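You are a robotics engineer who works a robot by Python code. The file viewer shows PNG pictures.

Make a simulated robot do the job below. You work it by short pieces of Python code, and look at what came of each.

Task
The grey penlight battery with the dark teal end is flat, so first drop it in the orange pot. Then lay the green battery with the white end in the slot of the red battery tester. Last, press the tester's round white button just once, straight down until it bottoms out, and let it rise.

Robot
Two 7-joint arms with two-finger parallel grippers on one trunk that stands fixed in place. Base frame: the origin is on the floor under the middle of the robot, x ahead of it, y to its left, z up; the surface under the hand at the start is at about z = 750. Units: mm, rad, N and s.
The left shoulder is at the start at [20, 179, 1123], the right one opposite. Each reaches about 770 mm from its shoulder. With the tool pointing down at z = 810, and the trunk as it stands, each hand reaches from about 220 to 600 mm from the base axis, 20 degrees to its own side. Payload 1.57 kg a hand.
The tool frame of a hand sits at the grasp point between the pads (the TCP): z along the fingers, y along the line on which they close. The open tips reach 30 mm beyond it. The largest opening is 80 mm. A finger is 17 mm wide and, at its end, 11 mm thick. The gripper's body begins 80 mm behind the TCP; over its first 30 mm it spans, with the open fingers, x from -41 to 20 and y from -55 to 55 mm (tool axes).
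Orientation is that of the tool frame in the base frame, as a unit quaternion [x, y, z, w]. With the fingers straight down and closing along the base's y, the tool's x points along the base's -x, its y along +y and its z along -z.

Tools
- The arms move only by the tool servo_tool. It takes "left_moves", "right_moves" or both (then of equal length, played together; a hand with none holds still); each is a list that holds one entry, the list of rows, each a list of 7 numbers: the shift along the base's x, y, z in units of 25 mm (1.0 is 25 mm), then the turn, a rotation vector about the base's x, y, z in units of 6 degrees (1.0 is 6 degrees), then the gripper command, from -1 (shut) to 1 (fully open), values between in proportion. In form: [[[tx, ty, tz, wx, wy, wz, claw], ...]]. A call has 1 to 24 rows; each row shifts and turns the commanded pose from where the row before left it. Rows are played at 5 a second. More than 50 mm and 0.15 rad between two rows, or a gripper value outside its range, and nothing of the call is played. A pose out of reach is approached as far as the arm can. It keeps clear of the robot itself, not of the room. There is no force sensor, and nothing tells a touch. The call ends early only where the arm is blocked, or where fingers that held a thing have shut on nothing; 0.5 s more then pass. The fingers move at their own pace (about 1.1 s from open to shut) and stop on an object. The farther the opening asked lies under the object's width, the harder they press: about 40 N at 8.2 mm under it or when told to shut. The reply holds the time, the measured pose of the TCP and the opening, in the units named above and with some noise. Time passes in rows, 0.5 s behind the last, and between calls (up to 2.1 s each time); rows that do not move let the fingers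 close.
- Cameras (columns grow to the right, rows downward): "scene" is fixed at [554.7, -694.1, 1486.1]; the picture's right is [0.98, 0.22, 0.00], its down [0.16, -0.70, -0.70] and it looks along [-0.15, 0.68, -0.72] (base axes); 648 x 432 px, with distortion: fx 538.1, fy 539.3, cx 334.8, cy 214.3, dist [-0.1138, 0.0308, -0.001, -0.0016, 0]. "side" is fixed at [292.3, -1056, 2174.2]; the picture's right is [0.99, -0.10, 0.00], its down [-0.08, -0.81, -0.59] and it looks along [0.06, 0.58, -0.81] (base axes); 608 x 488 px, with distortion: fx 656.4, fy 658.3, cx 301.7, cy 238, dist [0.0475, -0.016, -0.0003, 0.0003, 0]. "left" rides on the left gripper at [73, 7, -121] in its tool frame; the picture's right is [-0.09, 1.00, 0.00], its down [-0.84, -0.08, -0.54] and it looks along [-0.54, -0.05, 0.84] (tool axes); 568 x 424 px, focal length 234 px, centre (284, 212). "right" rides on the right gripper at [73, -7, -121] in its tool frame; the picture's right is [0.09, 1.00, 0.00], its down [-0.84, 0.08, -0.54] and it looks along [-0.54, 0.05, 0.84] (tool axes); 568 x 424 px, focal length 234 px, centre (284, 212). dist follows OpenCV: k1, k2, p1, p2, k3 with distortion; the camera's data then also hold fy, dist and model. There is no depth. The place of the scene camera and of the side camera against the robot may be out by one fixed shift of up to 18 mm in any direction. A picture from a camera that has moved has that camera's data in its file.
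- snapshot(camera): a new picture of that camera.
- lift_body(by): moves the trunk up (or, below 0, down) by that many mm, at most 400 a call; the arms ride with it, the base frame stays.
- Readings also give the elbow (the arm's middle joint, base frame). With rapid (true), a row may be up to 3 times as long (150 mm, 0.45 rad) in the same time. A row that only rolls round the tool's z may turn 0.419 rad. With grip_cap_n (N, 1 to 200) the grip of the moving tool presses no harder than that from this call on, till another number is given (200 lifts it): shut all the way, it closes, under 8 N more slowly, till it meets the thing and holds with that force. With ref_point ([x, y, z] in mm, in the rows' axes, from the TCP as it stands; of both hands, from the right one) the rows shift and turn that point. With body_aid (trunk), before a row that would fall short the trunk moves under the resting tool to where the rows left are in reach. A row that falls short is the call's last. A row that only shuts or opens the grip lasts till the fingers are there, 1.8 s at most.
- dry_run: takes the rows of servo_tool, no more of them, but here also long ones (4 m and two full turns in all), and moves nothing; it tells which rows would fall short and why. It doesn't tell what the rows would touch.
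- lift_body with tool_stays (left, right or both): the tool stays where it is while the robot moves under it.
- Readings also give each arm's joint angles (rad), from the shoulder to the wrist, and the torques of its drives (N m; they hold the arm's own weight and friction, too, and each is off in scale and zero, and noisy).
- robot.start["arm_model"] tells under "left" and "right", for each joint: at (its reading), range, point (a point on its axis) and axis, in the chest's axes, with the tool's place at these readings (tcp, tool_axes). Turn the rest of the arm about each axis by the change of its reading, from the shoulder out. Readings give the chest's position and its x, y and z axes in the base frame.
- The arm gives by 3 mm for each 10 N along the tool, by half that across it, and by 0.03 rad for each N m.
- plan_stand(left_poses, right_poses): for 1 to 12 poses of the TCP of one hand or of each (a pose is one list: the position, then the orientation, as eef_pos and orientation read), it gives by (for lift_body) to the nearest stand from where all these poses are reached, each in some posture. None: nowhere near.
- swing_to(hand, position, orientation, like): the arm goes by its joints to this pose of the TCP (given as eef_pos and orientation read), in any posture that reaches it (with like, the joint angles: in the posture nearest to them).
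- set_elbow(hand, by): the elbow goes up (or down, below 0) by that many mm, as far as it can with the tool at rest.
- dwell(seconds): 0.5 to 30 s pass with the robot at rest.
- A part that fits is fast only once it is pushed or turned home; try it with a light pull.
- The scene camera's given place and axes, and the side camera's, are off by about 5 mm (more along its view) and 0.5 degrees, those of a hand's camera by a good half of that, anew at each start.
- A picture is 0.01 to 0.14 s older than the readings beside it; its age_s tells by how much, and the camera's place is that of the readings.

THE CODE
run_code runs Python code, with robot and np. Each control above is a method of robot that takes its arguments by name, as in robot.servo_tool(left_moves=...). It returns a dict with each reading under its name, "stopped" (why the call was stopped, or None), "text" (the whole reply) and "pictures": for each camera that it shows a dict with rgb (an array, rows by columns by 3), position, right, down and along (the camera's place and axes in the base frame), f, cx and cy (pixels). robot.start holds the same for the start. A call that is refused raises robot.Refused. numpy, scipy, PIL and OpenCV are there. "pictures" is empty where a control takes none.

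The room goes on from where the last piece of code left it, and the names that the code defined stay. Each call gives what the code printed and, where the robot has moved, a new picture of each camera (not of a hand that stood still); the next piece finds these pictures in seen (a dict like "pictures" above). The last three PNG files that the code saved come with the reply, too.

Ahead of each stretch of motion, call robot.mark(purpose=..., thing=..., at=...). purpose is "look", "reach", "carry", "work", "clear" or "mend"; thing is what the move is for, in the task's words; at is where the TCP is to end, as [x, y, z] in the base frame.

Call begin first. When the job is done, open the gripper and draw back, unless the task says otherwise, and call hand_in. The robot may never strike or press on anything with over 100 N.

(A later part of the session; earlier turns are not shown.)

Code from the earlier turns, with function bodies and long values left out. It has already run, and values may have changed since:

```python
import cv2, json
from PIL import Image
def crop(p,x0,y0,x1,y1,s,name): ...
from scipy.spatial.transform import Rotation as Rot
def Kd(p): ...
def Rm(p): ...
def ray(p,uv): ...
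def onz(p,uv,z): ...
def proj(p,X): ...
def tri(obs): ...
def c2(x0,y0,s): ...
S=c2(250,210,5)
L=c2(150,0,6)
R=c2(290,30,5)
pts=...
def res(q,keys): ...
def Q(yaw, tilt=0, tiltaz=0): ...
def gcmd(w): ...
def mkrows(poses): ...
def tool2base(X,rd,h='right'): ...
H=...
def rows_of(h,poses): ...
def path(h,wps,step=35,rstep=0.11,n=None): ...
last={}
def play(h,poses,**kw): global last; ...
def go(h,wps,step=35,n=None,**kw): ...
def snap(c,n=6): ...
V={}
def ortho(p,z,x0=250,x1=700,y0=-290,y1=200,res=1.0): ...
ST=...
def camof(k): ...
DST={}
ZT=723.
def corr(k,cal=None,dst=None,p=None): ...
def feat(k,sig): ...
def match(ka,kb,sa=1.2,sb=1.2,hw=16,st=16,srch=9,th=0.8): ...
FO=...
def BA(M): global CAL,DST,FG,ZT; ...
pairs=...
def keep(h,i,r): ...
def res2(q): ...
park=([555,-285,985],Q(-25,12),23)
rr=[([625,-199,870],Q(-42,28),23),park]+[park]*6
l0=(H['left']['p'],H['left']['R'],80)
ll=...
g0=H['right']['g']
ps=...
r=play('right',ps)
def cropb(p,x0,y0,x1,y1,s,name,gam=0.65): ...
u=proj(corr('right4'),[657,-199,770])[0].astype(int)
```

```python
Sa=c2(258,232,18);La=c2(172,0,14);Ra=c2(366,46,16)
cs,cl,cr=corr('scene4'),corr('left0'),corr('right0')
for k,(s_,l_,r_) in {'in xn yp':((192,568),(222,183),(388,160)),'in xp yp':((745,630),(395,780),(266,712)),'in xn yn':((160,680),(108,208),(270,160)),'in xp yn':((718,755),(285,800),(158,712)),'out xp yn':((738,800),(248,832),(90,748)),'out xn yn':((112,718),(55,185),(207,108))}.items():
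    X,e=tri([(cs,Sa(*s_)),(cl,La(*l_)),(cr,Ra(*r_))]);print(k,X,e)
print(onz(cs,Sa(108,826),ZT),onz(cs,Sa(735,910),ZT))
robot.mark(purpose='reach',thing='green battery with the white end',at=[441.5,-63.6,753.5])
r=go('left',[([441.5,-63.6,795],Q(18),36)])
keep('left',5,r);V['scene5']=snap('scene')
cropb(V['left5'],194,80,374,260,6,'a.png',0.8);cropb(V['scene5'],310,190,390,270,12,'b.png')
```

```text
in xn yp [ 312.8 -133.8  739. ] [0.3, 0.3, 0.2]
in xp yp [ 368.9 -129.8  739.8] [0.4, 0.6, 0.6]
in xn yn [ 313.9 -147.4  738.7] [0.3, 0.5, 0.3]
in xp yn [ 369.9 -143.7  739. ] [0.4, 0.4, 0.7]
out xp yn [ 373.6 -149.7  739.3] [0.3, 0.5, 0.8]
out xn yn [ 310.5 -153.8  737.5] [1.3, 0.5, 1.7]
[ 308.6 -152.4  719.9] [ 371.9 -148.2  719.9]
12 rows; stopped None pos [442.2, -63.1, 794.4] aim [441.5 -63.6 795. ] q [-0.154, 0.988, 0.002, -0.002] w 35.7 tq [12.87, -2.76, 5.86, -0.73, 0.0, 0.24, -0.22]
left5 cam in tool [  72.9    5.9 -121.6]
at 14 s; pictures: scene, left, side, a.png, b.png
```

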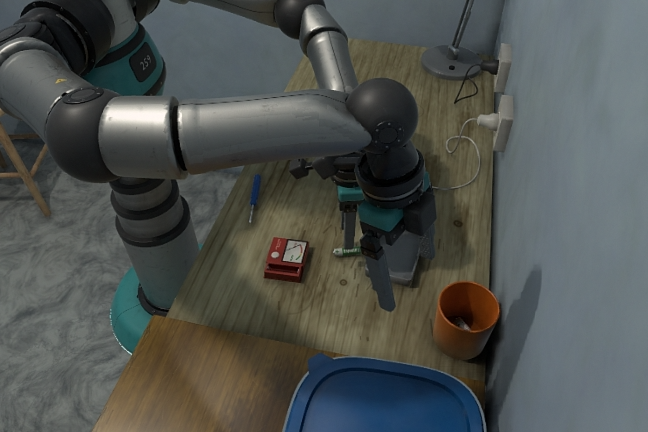

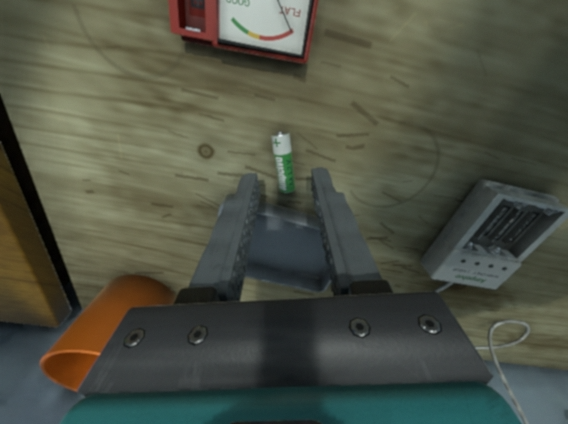

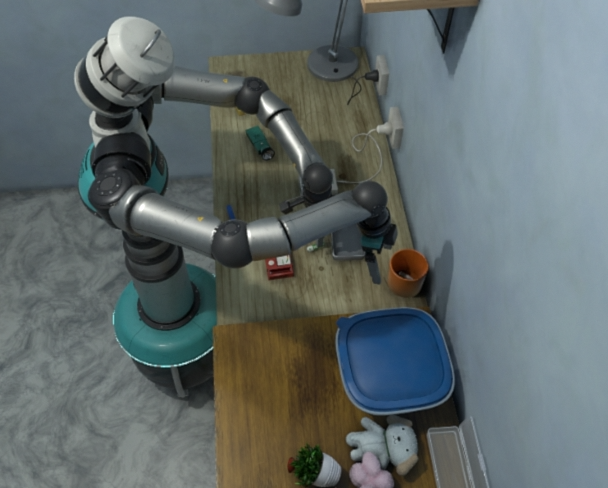

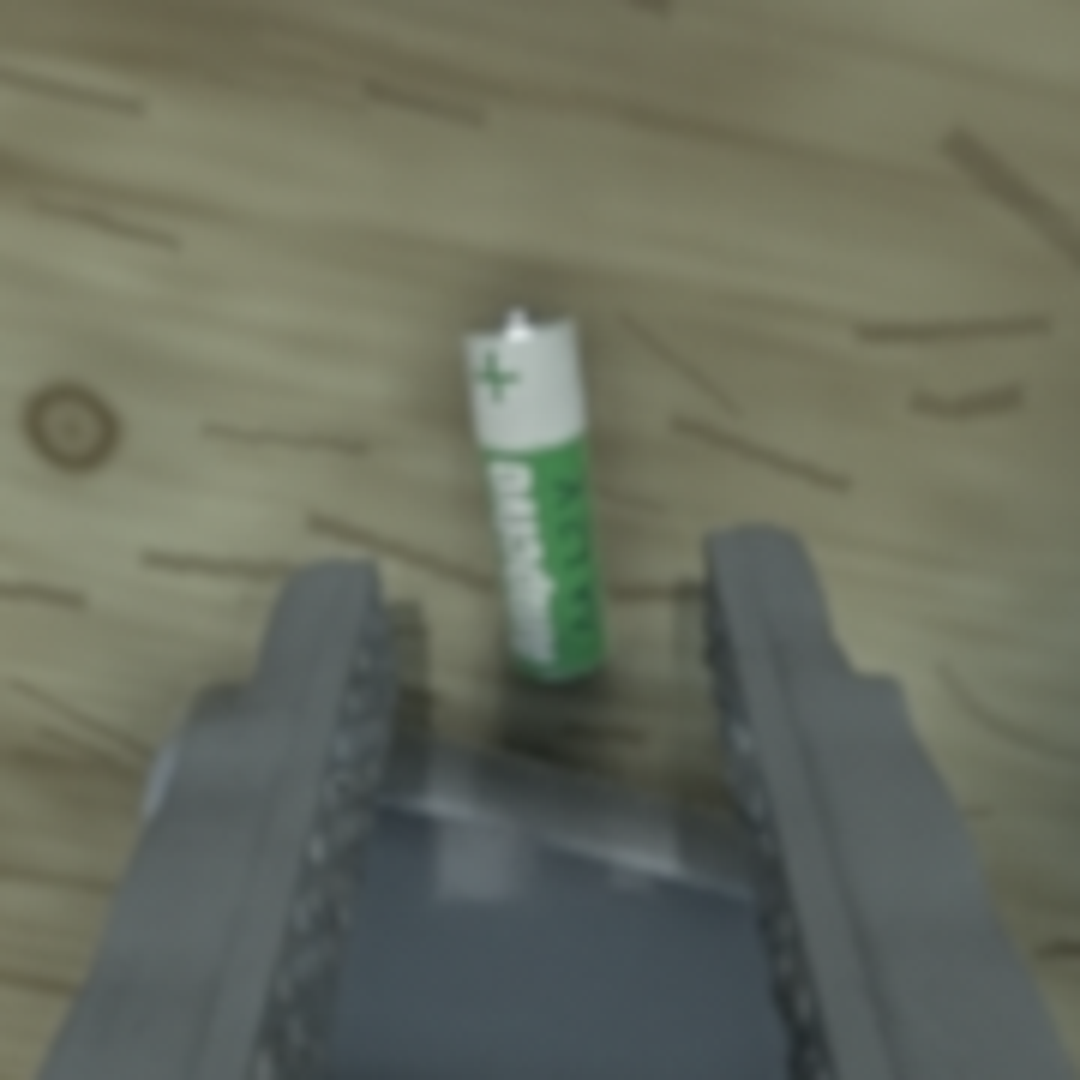

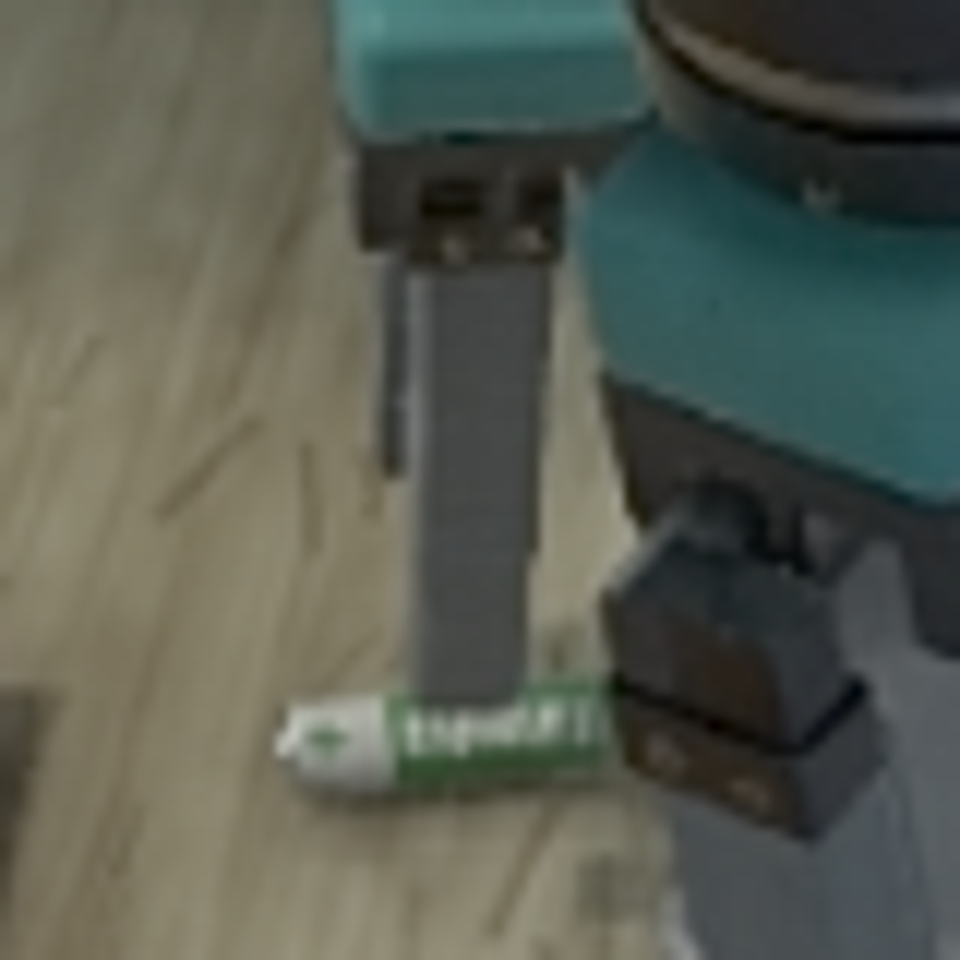

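```python
RAW={}
def fixST():
    global MNT
    for k in ST: RAW.setdefault(k,ST[k])
    MNT={}
    for h,sy in(('left',1),('right',-1)):
        ks=[k for k in RAW if camof(k)==h]
        Rc=Rot.concatenate([RAW[k][1].inv()*Rot.from_matrix(Rm(V[k]).T) for k in ks]);Rmean=Rc.mean()
        t=np.array([73,6.7*sy,-121.]);MNT[h]=(t,Rmean)
        for k in ks:
            Rt=Rot.from_matrix(Rm(V[k]).T)*Rmean.inv();ST[k]=(V[k]['position']-Rt.apply(t),Rt,RAW[k][2])
fixST()
for k in ST: print(k,ST[k][0],RAW[k][0])
L5=c2(194,80,6)
FO+=[('left5','left5',1,-1,L5(377,558)),('left5','left5',1,1,L5(705,532)),('left5','left5',-1,1,L5(701,662))]
pairs+=[('scene4','left5',1,1.3),('left0','left5',1,1.8),('right1','left5',1,1),('right2','left5',1.1,1),('right1','right2',1,1.1),('scene4','right2',1,1.4)]
for it in range(2):
    M=[m for m in (match(*p) for p in pairs) if m];BA(M)
c=corr('left5');z=ZT+7.1
for nm,u in dict(nub=(517,310),pl=(466,338),pr=(576,320),ml=(513,660),mr=(606,648)).items(): print(nm,onz(c,L5(*u),z))
print('top edge minus',onz(c,L5(562,682),ZT+14.2),'top edge plus',onz(c,L5(521,342),ZT+14.2))
```

```text
left0 [ 461.7    8.6 1101.9] [ 461.8    8.6 1102.5]
right0 [ 412.5 -314.5 1132.4] [ 412.8 -314.2 1131.2]
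right1 [ 482.6 -204.7  813.6] [ 482.4 -205.   814.9]
right2 [ 486.5 -208.   751.6] [ 484.3 -206.8  751.6]
right3 [ 642.2 -199.   814.4] [ 643.2 -197.8  815. ]
right4 [ 554.7 -285.3  986.4] [ 556.  -284.2  986.3]
left5 [442.7 -63.8 795.1] [442.2 -63.1 794.4]
scene0 right0 288
scene0 left0 248
scene0 right1 51
right0 right1 48
left0 right1 69
left0 right0 226
scene4 left5 123
left0 left5 125
right1 left5 33
right2 left5 33
right1 right2 40
scene4 right2 32
ZT 720.37 +- 0.77 fg [ 8.2  0.9 29.8] rms 0.3389687772564729
left [-0.   1.8  1.6] [0.03, -0.06, -0.35]
right [-2.4 -2.6  1.7] [-0.01, -0.09, -0.03]
scene [ 5.5  6.7 -0.3] [0.31, -0.09, -0.35]
left0 [0.5 0.3 0.9] [-0.03, -0.04, 0.0]
right0 [ 0.4  0.5 -0.8] [0.04, 0.01, -0.02]
right1 [ 0.7 -0.7  0.5] [-0.06, -0.02, 0.0]
right2 [-1.   0.   0.5] [0.0, 0.02, 0.0]
right3 [-0.  0.  0.] [-0.0, 0.0, -0.0]
right4 [ 0. -0.  0.] [0.0, 0.0, 0.0]
left5 [-0.6 -0.1 -1.1] [0.0, 0.06, 0.03]
finger res px [ 0.1  0.4 -0.3  0.5 -0.1 -0.4 -0.3  0.3  0.7 -0.6 -0.  -0.8 -0.4 -1.
  0.1  0.4 -0.1 -0.   0.  -0.1  0.1 -0.8 -0.  -0.4 -0.3  0.3 -0.1 -0.4
 -0.   0.5 -0.3  0.  -0.1 -0.2 -0.2  0.1 -0.4  0.1  0.8 -0.2]
scene0 right0 289
scene0 left0 248
scene0 right1 53
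right0 right1 49
left0 right1 70
left0 right0 224
scene4 left5 122
left0 left5 124
right1 left5 36
right2 left5 33
right1 right2 42
scene4 right2 34
ZT 720.38 +- 0.77 fg [ 8.2  0.9 29.8] rms 0.3409321908725738
left [-0.   1.7  1.6] [0.03, -0.06, -0.35]
right [-2.3 -2.6  1.7] [-0.02, -0.09, -0.02]
scene [ 5.5  6.7 -0.2] [0.31, -0.09, -0.35]
left0 [0.5 0.3 0.9] [-0.03, -0.04, 0.0]
right0 [ 0.4  0.5 -0.8] [0.04, 0.01, -0.02]
right1 [ 0.7 -0.7  0.5] [-0.05, -0.02, 0.0]
right2 [-1.  -0.   0.5] [-0.01, 0.02, -0.01]
right3 [-0.  0.  0.] [-0.0, -0.0, 0.0]
right4 [-0. -0. -0.] [0.0, 0.0, -0.0]
left5 [-0.6 -0.1 -1.1] [-0.0, 0.06, 0.03]
finger res px [ 0.1  0.4 -0.3  0.5 -0.1 -0.4 -0.3  0.3  0.7 -0.6 -0.  -0.8 -0.4 -1.
  0.1  0.4 -0.1 -0.   0.  -0.1  0.1 -0.8 -0.1 -0.4 -0.3  0.3 -0.1 -0.4
 -0.   0.5 -0.3  0.  -0.1 -0.2 -0.2  0.1 -0.5  0.1  0.8 -0.2]
nub [417.9 -72.9 727.5]
pl [422.9 -78.6 727.5]
pr [417.4 -65.1 727.5]
ml [467.6 -62.7 727.5]
mr [462.6 -49.7 727.5]
top edge minus [465.9 -55.7 734.6] top edge plus [419.9 -71.8 734.6]
at 14 s; pictures: none, as the robot has not moved
```

```python
robot.mark(purpose='reach',thing='green battery with the white end',at=[441.8,-64.1,754.2])
ps=path('left',[([441.8,-64.1,754.2],Q(19.2),28)],step=14)
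ps.append((ps[-1][0],ps[-1][1],0))
r=play('left',ps,grip_cap_n=18)
keep('left',6,r);V['scene6']=snap('scene')
cropb(V['left6'],214,120,354,260,7,'a.png',0.8);cropb(V['scene6'],320,220,380,275,16,'b.png')
```

```text
5 rows; stopped None pos [442.3, -63.6, 753.5] aim [441.8 -64.1 754.2] q [-0.164, 0.986, 0.0, -0.003] w 13.2 tq [13.06, -2.69, 5.26, -0.22, 0.01, 0.21, -0.19]
left6 cam in tool [  74.2    6.1 -121.6]
at 17 s; pictures: scene, left, side, a.png, b.png
```

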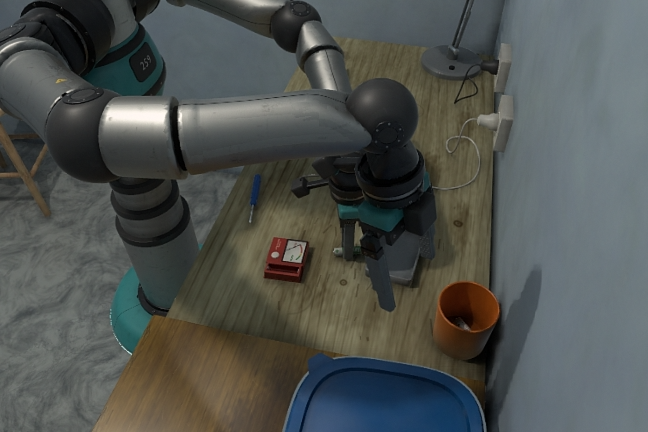

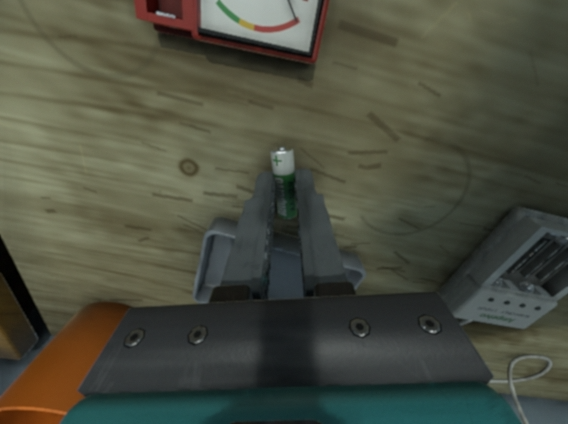

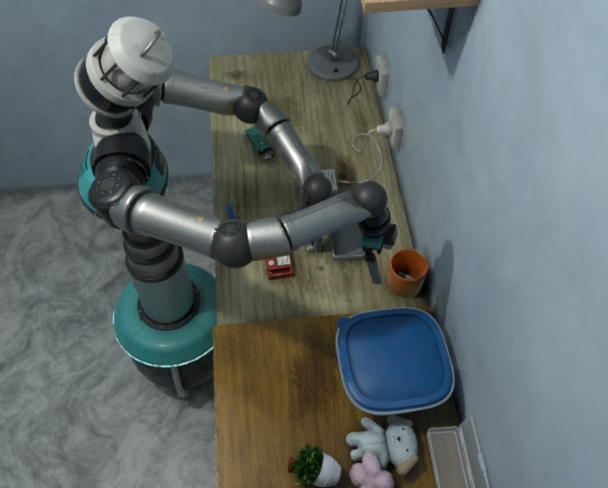

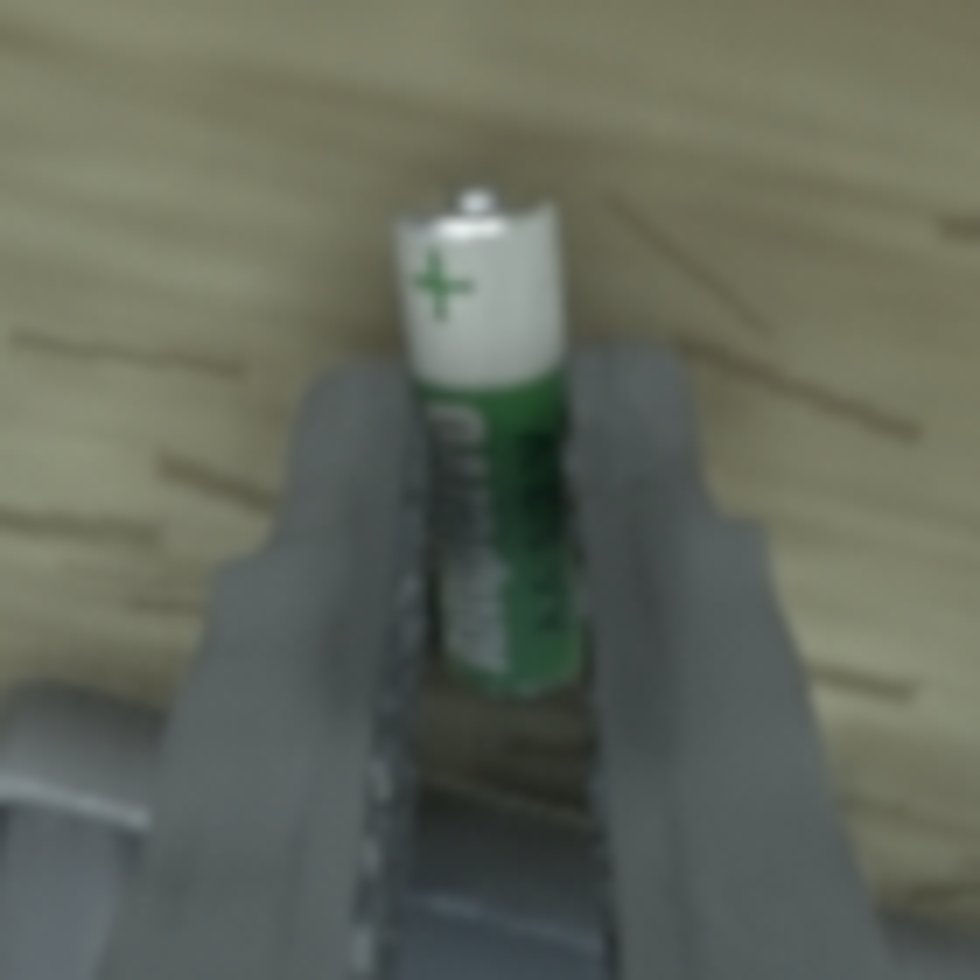

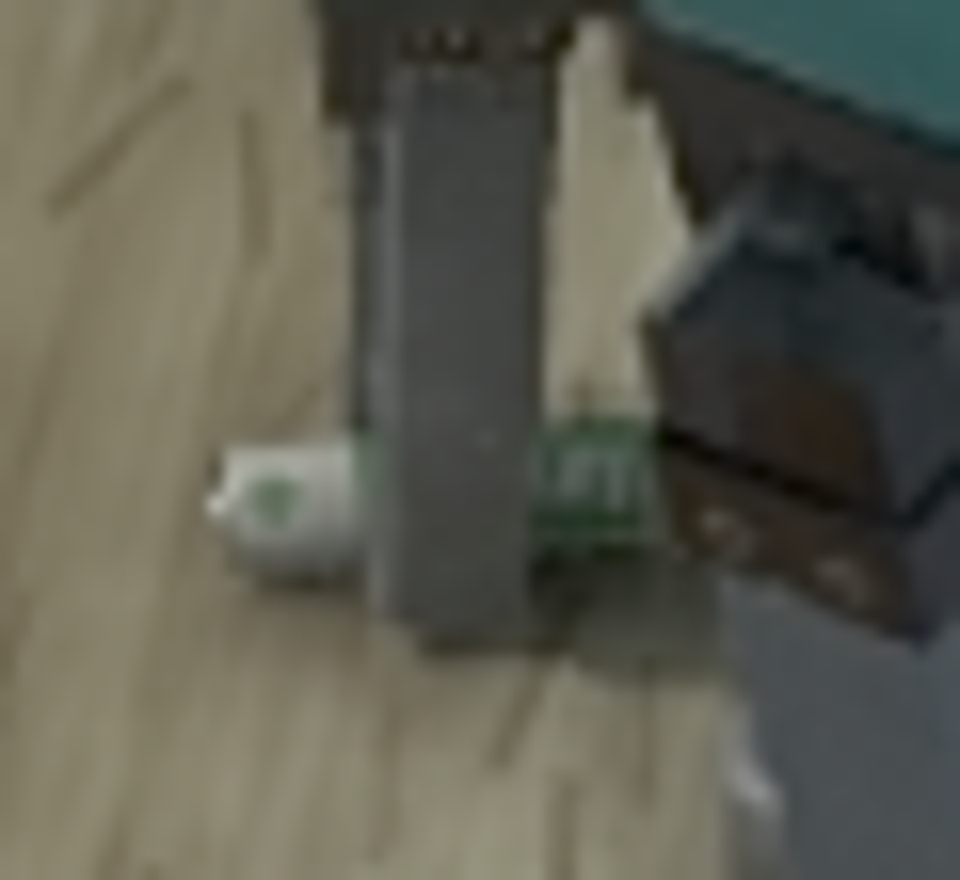

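```python
robot.mark(purpose='carry',thing='green battery with the white end',at=[341.4,-138.7,770.5])
r=go('left',[([436,-68,788],Q(18.5),0),([390,-103,806],Q(11),0),([341.4,-138.7,796],Q(3.9),0)],step=22)
keep('left',7,r);V['scene7']=snap('scene')
cropb(V['left7'],244,100,404,240,7,'a.png',0.7);cropb(V['scene7'],255,215,325,290,14,'b.png',0.55);cropb(V['left5'],160,0,240,60,14,'c.png',0.55)
```

```text
10 rows; stopped None pos [343.0, -138.5, 794.7] aim [ 341.4 -138.7  796. ] q [-0.034, 0.999, 0.0, -0.001] w 13.2 tq [10.79, -2.88, 6.41, -0.37, 0.0, 0.13, -0.25]
left7 cam in tool [  73.9    6.4 -121.2]
at 19 s; pictures: scene, left, side, a.png, b.png, c.png
```

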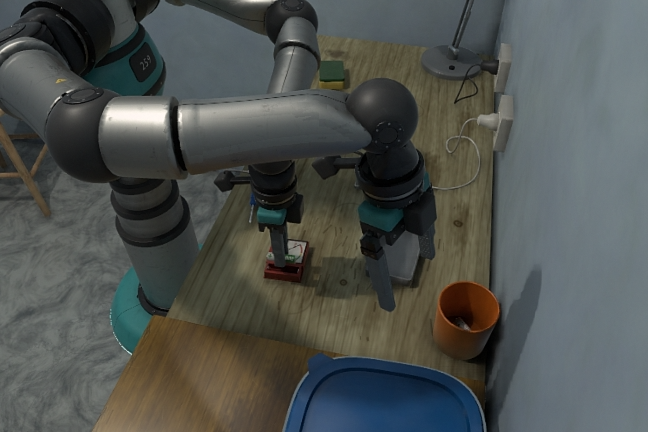

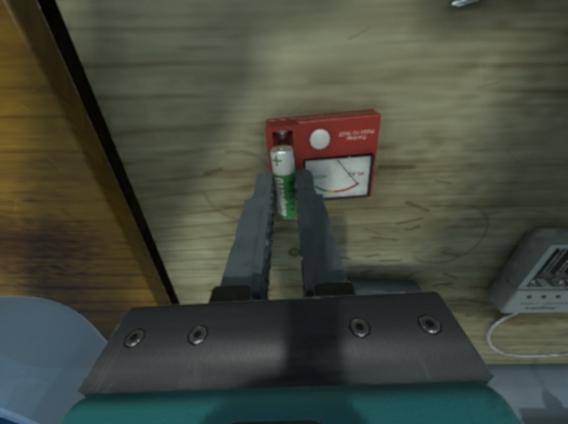

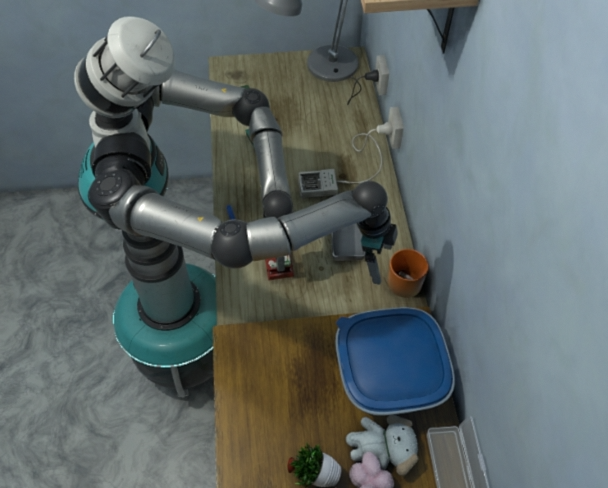

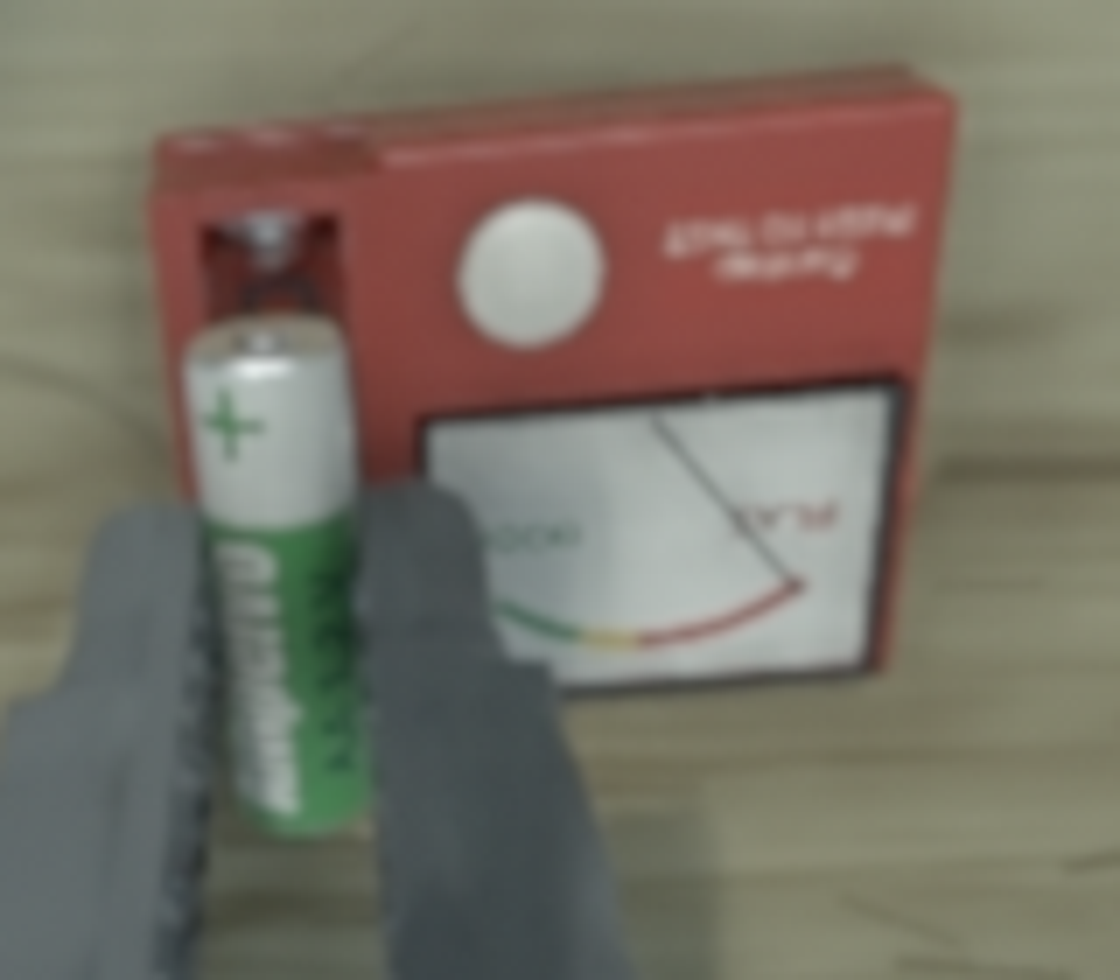

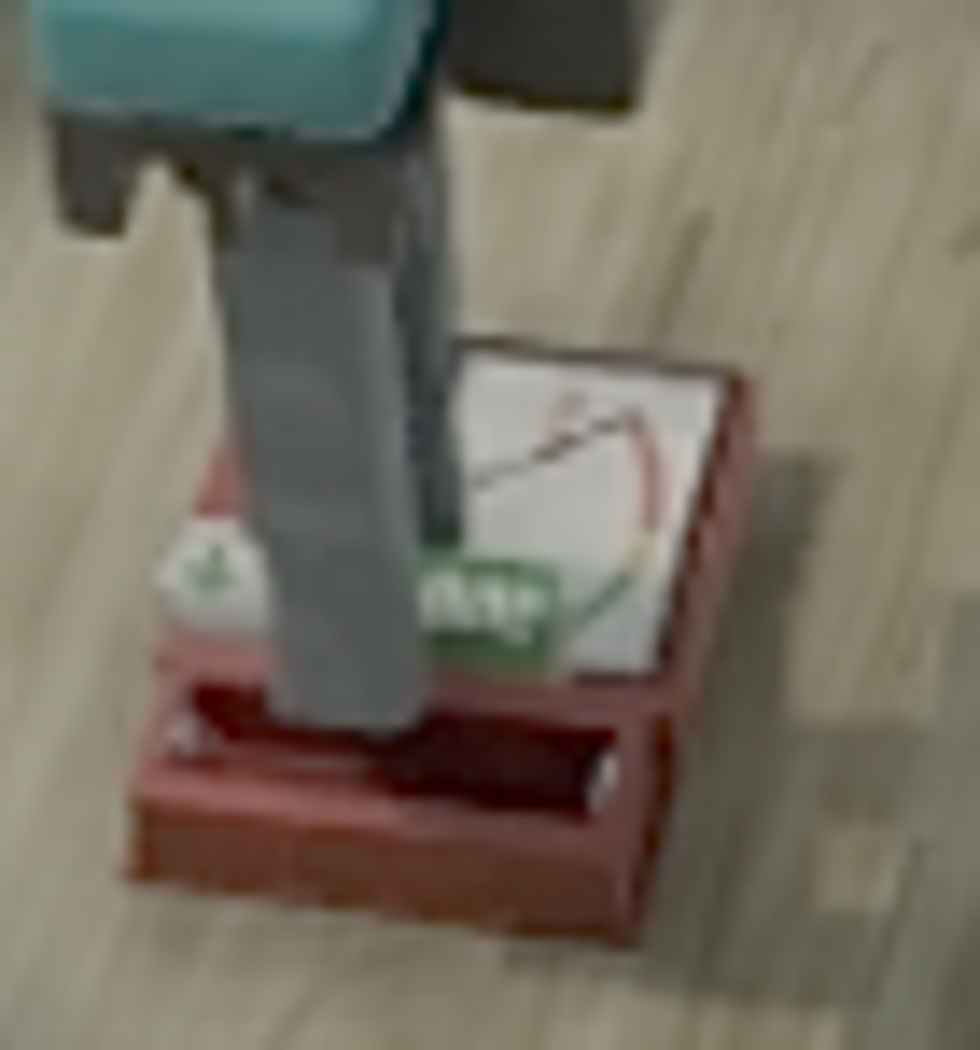

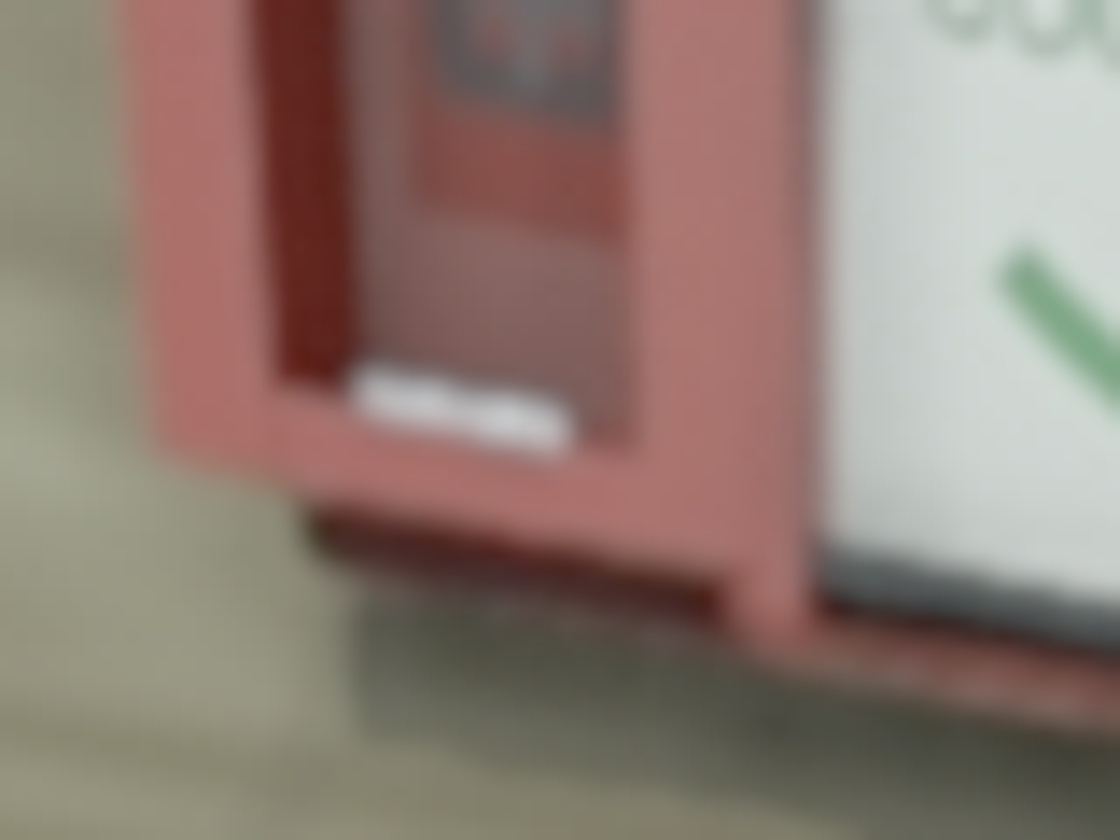

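```python
fixST()
pairs+=[('scene4','left6',1,1.4),('left5','left6',1,1.1),('scene4','left7',1,1.3),('left5','left7',1,1),('left6','left7',1.1,1),('left0','left7',1,1.8),('right1','left7',1,1),('right2','left7',1.1,1)]
M=[m for m in (match(*p) for p in pairs) if m];BA(M)
def TP(k):
    d=DST[k];return ST[k][0]+d[:3],Rot.from_rotvec(d[3:])*ST[k][1]
for k in('left5','left6','left7'): print(k,TP(k)[0],RAW[k][0],(TP(k)[1]*Q(0).inv()).as_euler('xyz',degrees=True))
L7=c2(244,100,7);L5c=c2(160,0,14);L6=c2(214,120,7)
cs,c5,c6,c7=corr('scene4'),corr('left5'),corr('left6'),corr('left7')
print('xn yp',tri([(c7,L7(338,208)),(cs,Sa(192,568)),(corr('left0'),La(222,183))]))
print('xn yn',tri([(c7,L7(200,218)),(cs,Sa(160,680)),(corr('left0'),La(108,208))]))
print('xp yp',tri([(c5,L5c(636,465)),(cs,Sa(745,630))]))
print('xp yn',tri([(c5,L5c(277,385)),(cs,Sa(718,755))]))
print('out xp yn',tri([(c5,L5c(158,455)),(cs,Sa(738,800))]))
print('corner xn yp',tri([(c7,L7(958,95)),(cs,Sa(280,90))]))
print('button',tri([(c7,L7(532,274)),(cs,Sa(310,410)),(corr('left0'),La(412,232)),(corr('right0'),Ra(556,243))]))
print('yellow',tri([(c7,L7(610,641)),(cs,Sa(770,405))]))
for z in(738,739,740):
    q=np.array([onz(c7,L7(338,208),z),onz(c7,L7(200,218),z),onz(c5,L5c(636,465),z),onz(c5,L5c(277,385),z)]);d=q[2:].mean(0)-q[:2].mean(0)
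    print(z,q[:,:2].tolist() and q.mean(0),np.linalg.norm(d),np.degrees(np.arctan2(d[1],d[0])),np.linalg.norm(q[0]-q[1]),np.linalg.norm(q[2]-q[3]))
p6,R6=TP('left6')
for nm,u,z in [('nub',(476,195),7.1),('pl',(396,220),7.1),('pr',(556,205),7.1),('ml',(450,662),7.1),('mr',(583,650),7.1),('mtop',(520,697),14.2),('ptop',(478,234),14.2)]:
    print(nm,R6.inv().apply(onz(c6,L6(*u),ZT+z)-p6))
cropb(snap('left',16),264,120,304,155,26,'a.png',0.45);cropb(V['left6'],130,0,210,50,14,'b.png',0.5)
```

```text
scene0 right0 289
scene0 left0 248
scene0 right1 53
right0 right1 49
left0 right1 70
left0 right0 224
scene4 left5 122
left0 left5 124
right1 left5 36
right2 left5 33
right1 right2 42
scene4 right2 34
scene4 left6 100
left5 left6 117
scene4 left7 114
left5 left7 42
left6 left7 33
left0 left7 78
right1 left7 18
right2 left7 16
ZT 720.38 +- 0.75 fg [ 8.2  0.8 29.7] rms 0.32294490304710827
left [0.  1.7 2. ] [0.07, -0.05, -0.37]
right [-2.4 -2.6  1.8] [-0.01, -0.1, -0.02]
scene [5.4 6.8 0.3] [0.31, -0.09, -0.34]
left0 [0.4 0.1 1. ] [-0.04, -0.07, -0.03]
right0 [ 0.3  0.6 -1. ] [0.04, 0.01, -0.02]
right1 [ 0.6 -0.8  0.5] [-0.05, -0.01, 0.01]
right2 [-1.1 -0.1  0.6] [-0.01, 0.02, -0.01]
right3 [-0.  0.  0.] [-0.0, -0.0, -0.0]
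right4 [ 0. -0. -0.] [-0.0, 0.0, 0.0]
left5 [-0.7 -0.4 -0.9] [0.01, 0.02, -0.01]
left6 [ 0.3  0.9 -0.6] [0.01, 0.08, 0.04]
left7 [ 0.1 -0.4  0.5] [-0.03, -0.02, 0.03]
finger res px [ 0.2  0.4 -0.3  0.5 -0.1 -0.4 -0.3  0.3  0.8 -0.6 -0.  -0.8 -0.4 -1.
  0.1  0.4 -0.1 -0.1  0.  -0.1  0.  -0.8 -0.1 -0.4 -0.4  0.2 -0.1 -0.5
  0.   0.4 -0.2 -0.1 -0.2 -0.3 -0.2 -0.  -0.5 -0.   0.8 -0.2]
left5 [441.9 -64.1 794.2] [442.2 -63.1 794.4] [ 0.3  0.2 17.8]
left6 [442.  -63.6 753.6] [442.3 -63.6 753.5] [ 0.   0.3 18.9]
left7 [ 342.2 -139.3  795.3] [ 343.  -138.5  794.7] [-0.   0.1  3.9]
xn yp (array([ 313.3, -133.5,  739.1]), [0.4, 0.4, 0.3])
xn yn (array([ 314.3, -147.6,  738.7]), [0.5, 0.6, 0.2])
xp yp (array([ 369.1, -129. ,  739.6]), [0.0, 0.0])
xp yn (array([ 370.1, -144. ,  738.9]), [0.4, 0.4])
out xp yn (array([ 373.6, -149. ,  739. ]), [0.3, 0.3])
corner xn yp (array([303.2, -70.9, 739. ]), [0.1, 0.1])
button (array([ 319.6, -113. ,  741.2]), [0.0, 0.1, 0.1, 0.0])
yellow (array([ 363.9, -100.7,  739.7]), [0.1, 0.1])
738 [ 341.5 -138.8  738. ] 55.83312567890474 3.7146757674307667 14.552588834157053 15.01092513080688
739 [ 341.4 -138.6  739. ] 56.11172455311887 4.009377999283594 14.470706910334634 14.925983531961931
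740 [ 341.3 -138.4  740. ] 56.39179321953959 4.3011606218794185 14.388824986512184 14.841041933117035
nub [25.2  0.5 26.2]
pl [23.5 -7.  26.2]
pr [23.6  7.6 26.2]
ml [-24.6  -6.9  26. ]
mr [-24.3   7.3  26. ]
mtop [-24.9   0.5  18.9]
ptop [23.9  0.6 19.1]
at 19 s; pictures: a.png, b.png
```

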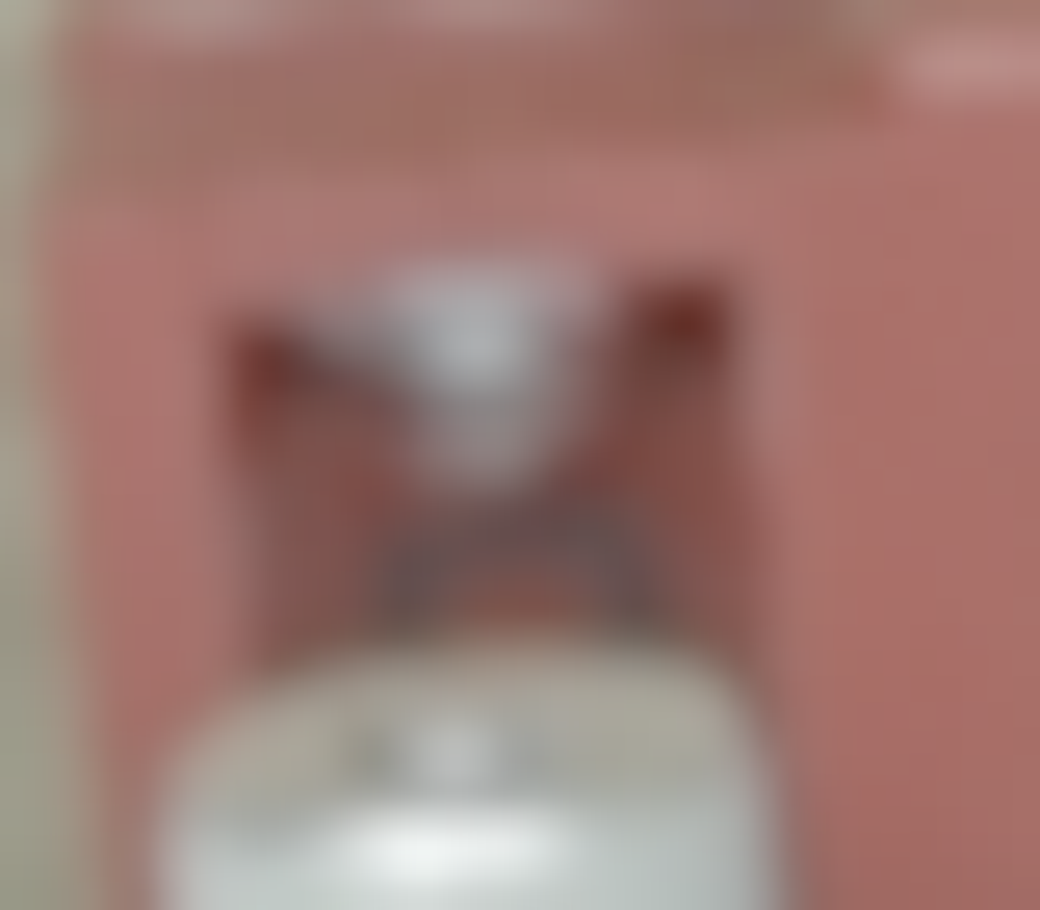

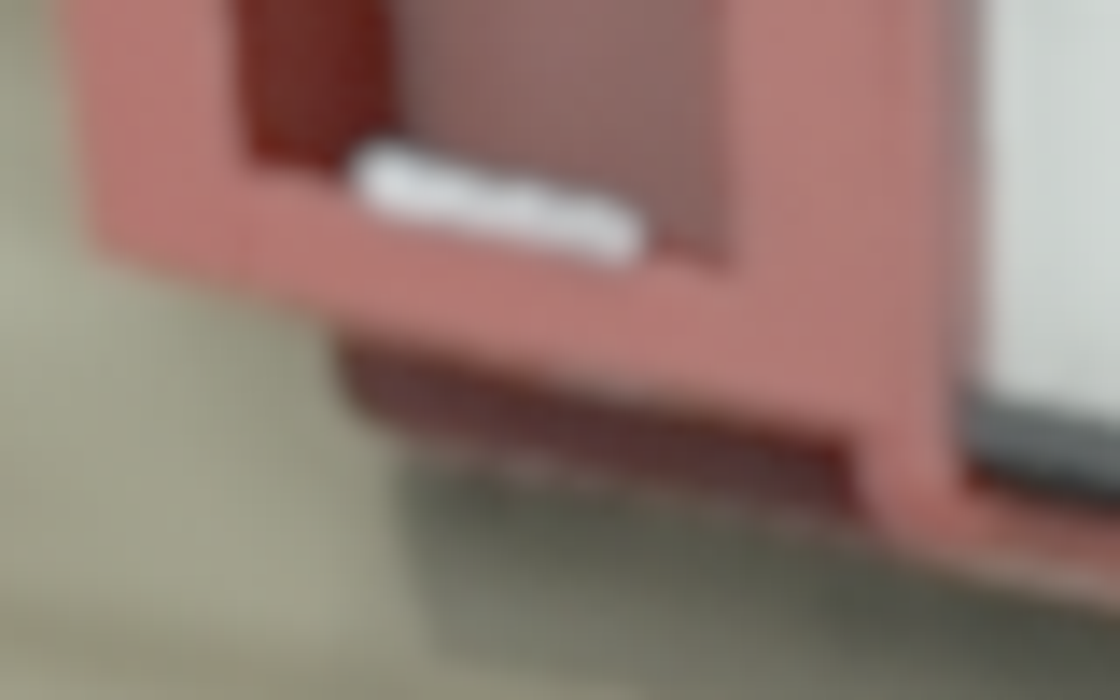

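```python
outs=[]
for k in('left0','right0','left5','left7','scene4'):
    o=ortho(corr(k),732,305,380,-152,-125,0.08)
    outs.append(np.clip(255*(np.clip(o,0,255)/140)**0.7,0,255))
Image.fromarray(np.vstack(outs).astype(np.uint8)).save('a.png')
g=V['left5']['rgb'][0:36,176:212]
def st(a,lo,hi): return cv2.resize(np.clip((a-lo)/(hi-lo)*255,0,255).astype(np.uint8),None,fx=16,fy=16,interpolation=cv2.INTER_CUBIC)
g2=V['left7']['rgb'][120:156,266:302]
Y=lambda g:g@[.3,.59,.11]
print(Y(g)[:12,12:30].round(0))
Image.fromarray(np.hstack([st(Y(g),25,70),st(Y(g2),15,80)])).save('b.png')
```

```text
[[46. 42. 39. 37. 38. 44. 49. 52. 53. 53. 53. 52. 52. 51. 47. 43. 54. 72.]
 [46. 42. 39. 36. 37. 43. 48. 50. 52. 53. 53. 52. 51. 50. 47. 44. 54. 71.]
 [45. 41. 38. 37. 37. 42. 46. 48. 51. 54. 53. 51. 49. 48. 46. 42. 54. 72.]
 [46. 41. 39. 37. 37. 40. 43. 45. 49. 53. 53. 49. 46. 47. 43. 41. 54. 71.]
 [46. 41. 39. 38. 37. 38. 40. 42. 46. 52. 51. 47. 43. 43. 41. 40. 53. 71.]
 [46. 42. 39. 39. 37. 38. 39. 40. 43. 48. 48. 43. 40. 40. 39. 40. 52. 70.]
 [46. 42. 40. 40. 39. 40. 40. 41. 42. 44. 44. 40. 38. 38. 37. 39. 52. 70.]
 [46. 42. 41. 41. 42. 42. 43. 43. 44. 43. 41. 39. 38. 38. 37. 39. 52. 70.]
 [47. 43. 40. 42. 43. 44. 45. 45. 45. 44. 43. 41. 41. 39. 39. 40. 52. 69.]
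 [47. 43. 40. 41. 43. 45. 46. 47. 47. 46. 45. 43. 43. 42. 42. 42. 52. 69.]
 [47. 43. 40. 41. 43. 45. 46. 46. 48. 47. 46. 44. 44. 44. 43. 44. 53. 69.]
 [46. 42. 40. 41. 42. 45. 46. 46. 47. 46. 45. 44. 44. 44. 43. 45. 53. 68.]]
at 19 s; pictures: a.png, b.png
```

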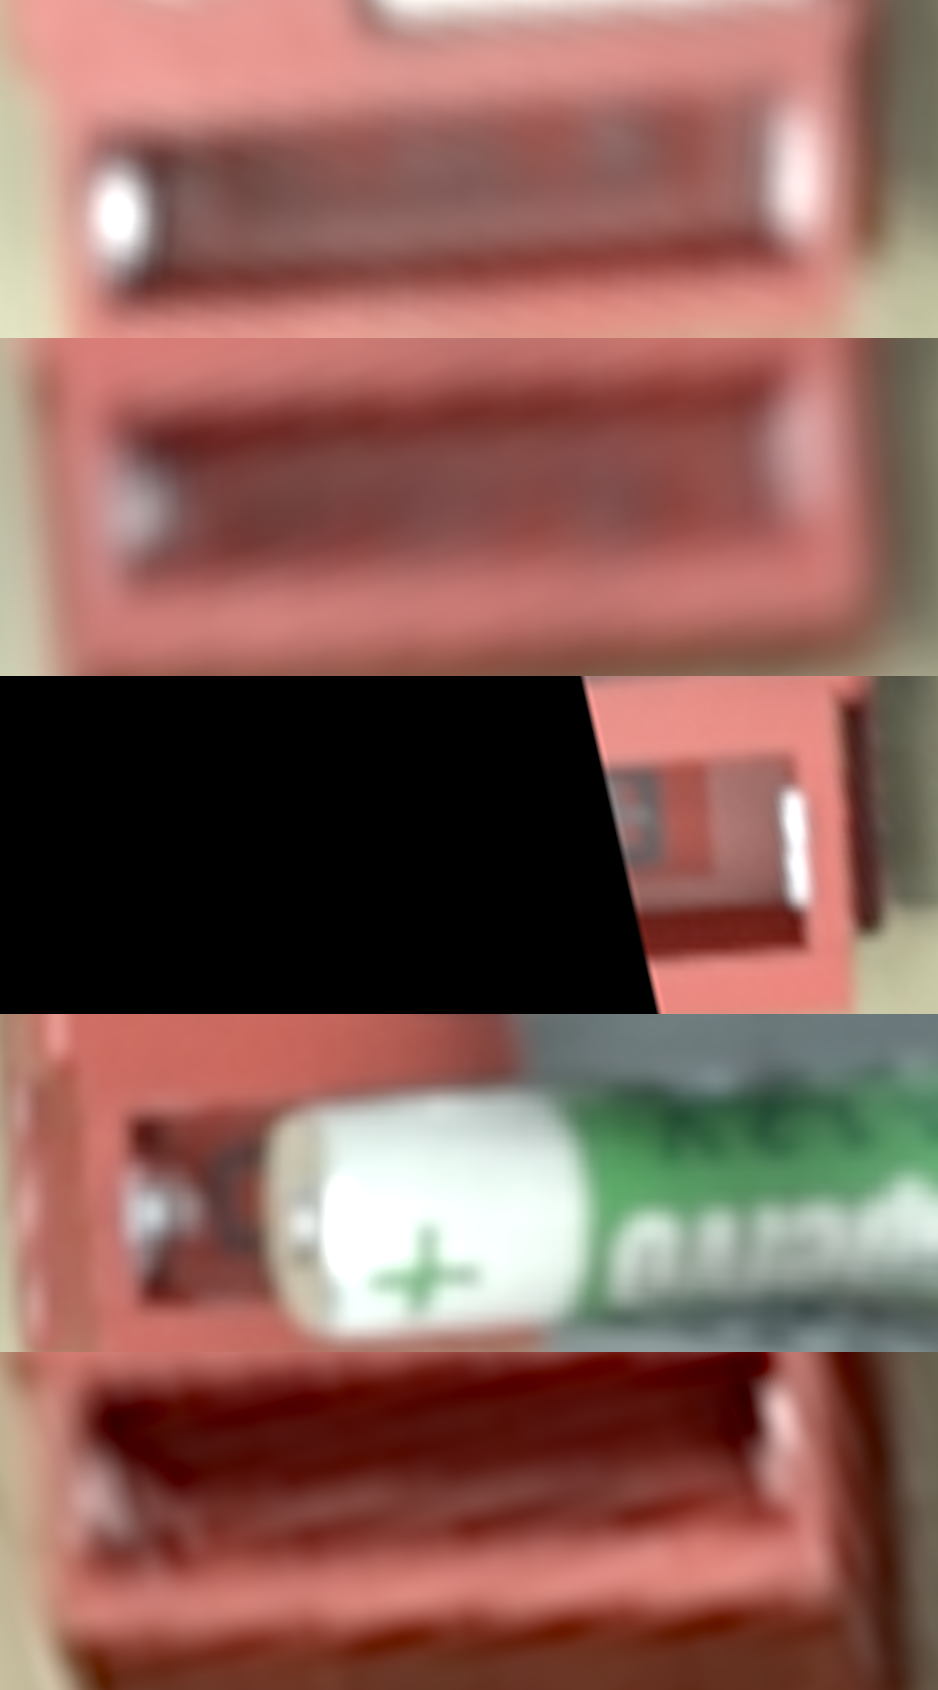

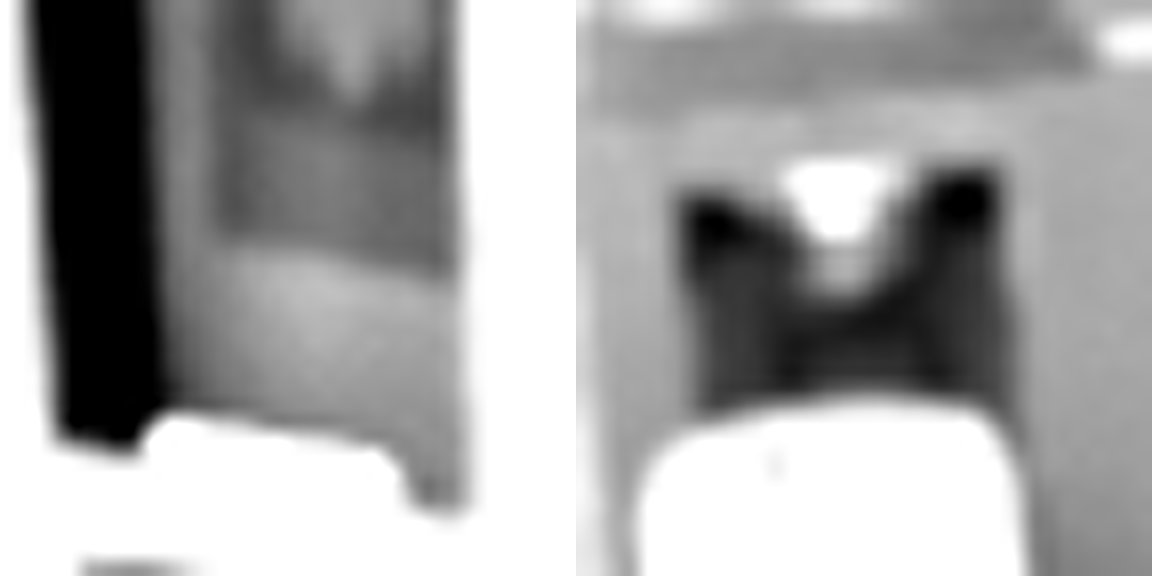

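```python
print(last['text'])
p0=H['left']['p']
ps=[(p0,Q(3.9+22.5*i),0) for i in range(1,9)]+[([342.5,-138.6,770],Q(183.9),0),([342.5,-138.6,790],Q(183.9),0),([319.6,-113,790],Q(183.9),0),([319.6,-113,765],Q(183.9),0)]
print(robot.dry_run(left_moves=[rows_of('left',ps)])['text'])
```

```text
clock: 19.2
left_eef_pos: [343.0, -138.5, 794.7]
left_orientation: [-0.034, 0.999, 0.0, -0.001]
left_gripper_width: 13.2
left_joint angles: [1.391, -0.103, -1.775, 1.382, -1.714, 1.358, -1.555]
left_joint torques: [10.79, -2.88, 6.41, -0.37, 0.0, 0.13, -0.25]
left_elbow: [300.1, 123.0, 1066.4]
right_eef_pos: [556.2, -284.2, 984.5]
right_orientation: [0.217, 0.971, 0.023, 0.102]
right_gripper_width: 79.8
right_joint angles: [1.817, 0.728, -1.787, 1.1, -1.457, 1.412, -2.34]
right_joint torques: [13.36, -1.08, 5.06, -1.11, -0.07, -0.26, 0.03]
right_elbow: [251.8, -353.4, 1175.8]
left joints allow a turn about the tool's z of: [1.396, -4.887]
trunk travel left (down, up): [-176.0, 394.0]
chest position: [-0.2, -0.1, 1122.4]
chest axes: [[1.0, 0.0, 0.0], [0.0, 1.0, 0.0], [0.0, 0.0, 1.0]]
every row is in reach
at 19 s; pictures: scene, side
```

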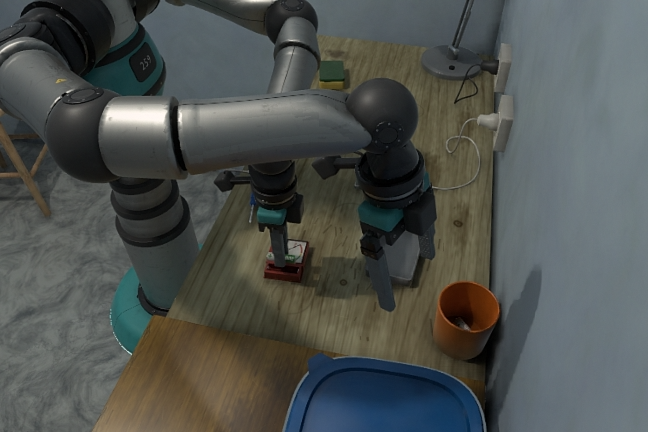

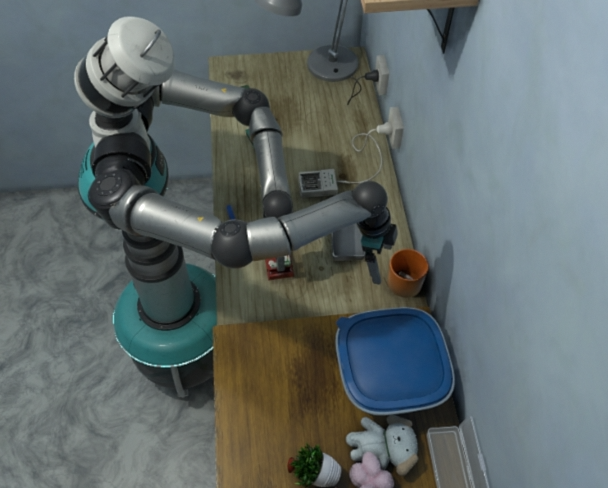

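```python
robot.mark(purpose='carry',thing='green battery with the white end',at=[342.5,-138.6,770.5])
r=play('left',[(p0,Q(3.9+a),0) for a in(14,35,57,78,90)])
keep('left',8,r);V['left8']=snap('left',16)
cropb(V['left8'],234,125,334,185,12,'a.png',0.45)
```

```text
5 rows; stopped None pos [343.2, -138.4, 795.1] aim [ 341.4 -138.7  796. ] q [0.732, -0.681, 0.0, 0.003] w 13.2 tq [10.18, -2.82, 6.71, 0.04, -0.08, 0.21, -0.16]
left8 cam in tool [  74.7    7.7 -120.6]
at 21 s; pictures: scene, left, side, a.png
```

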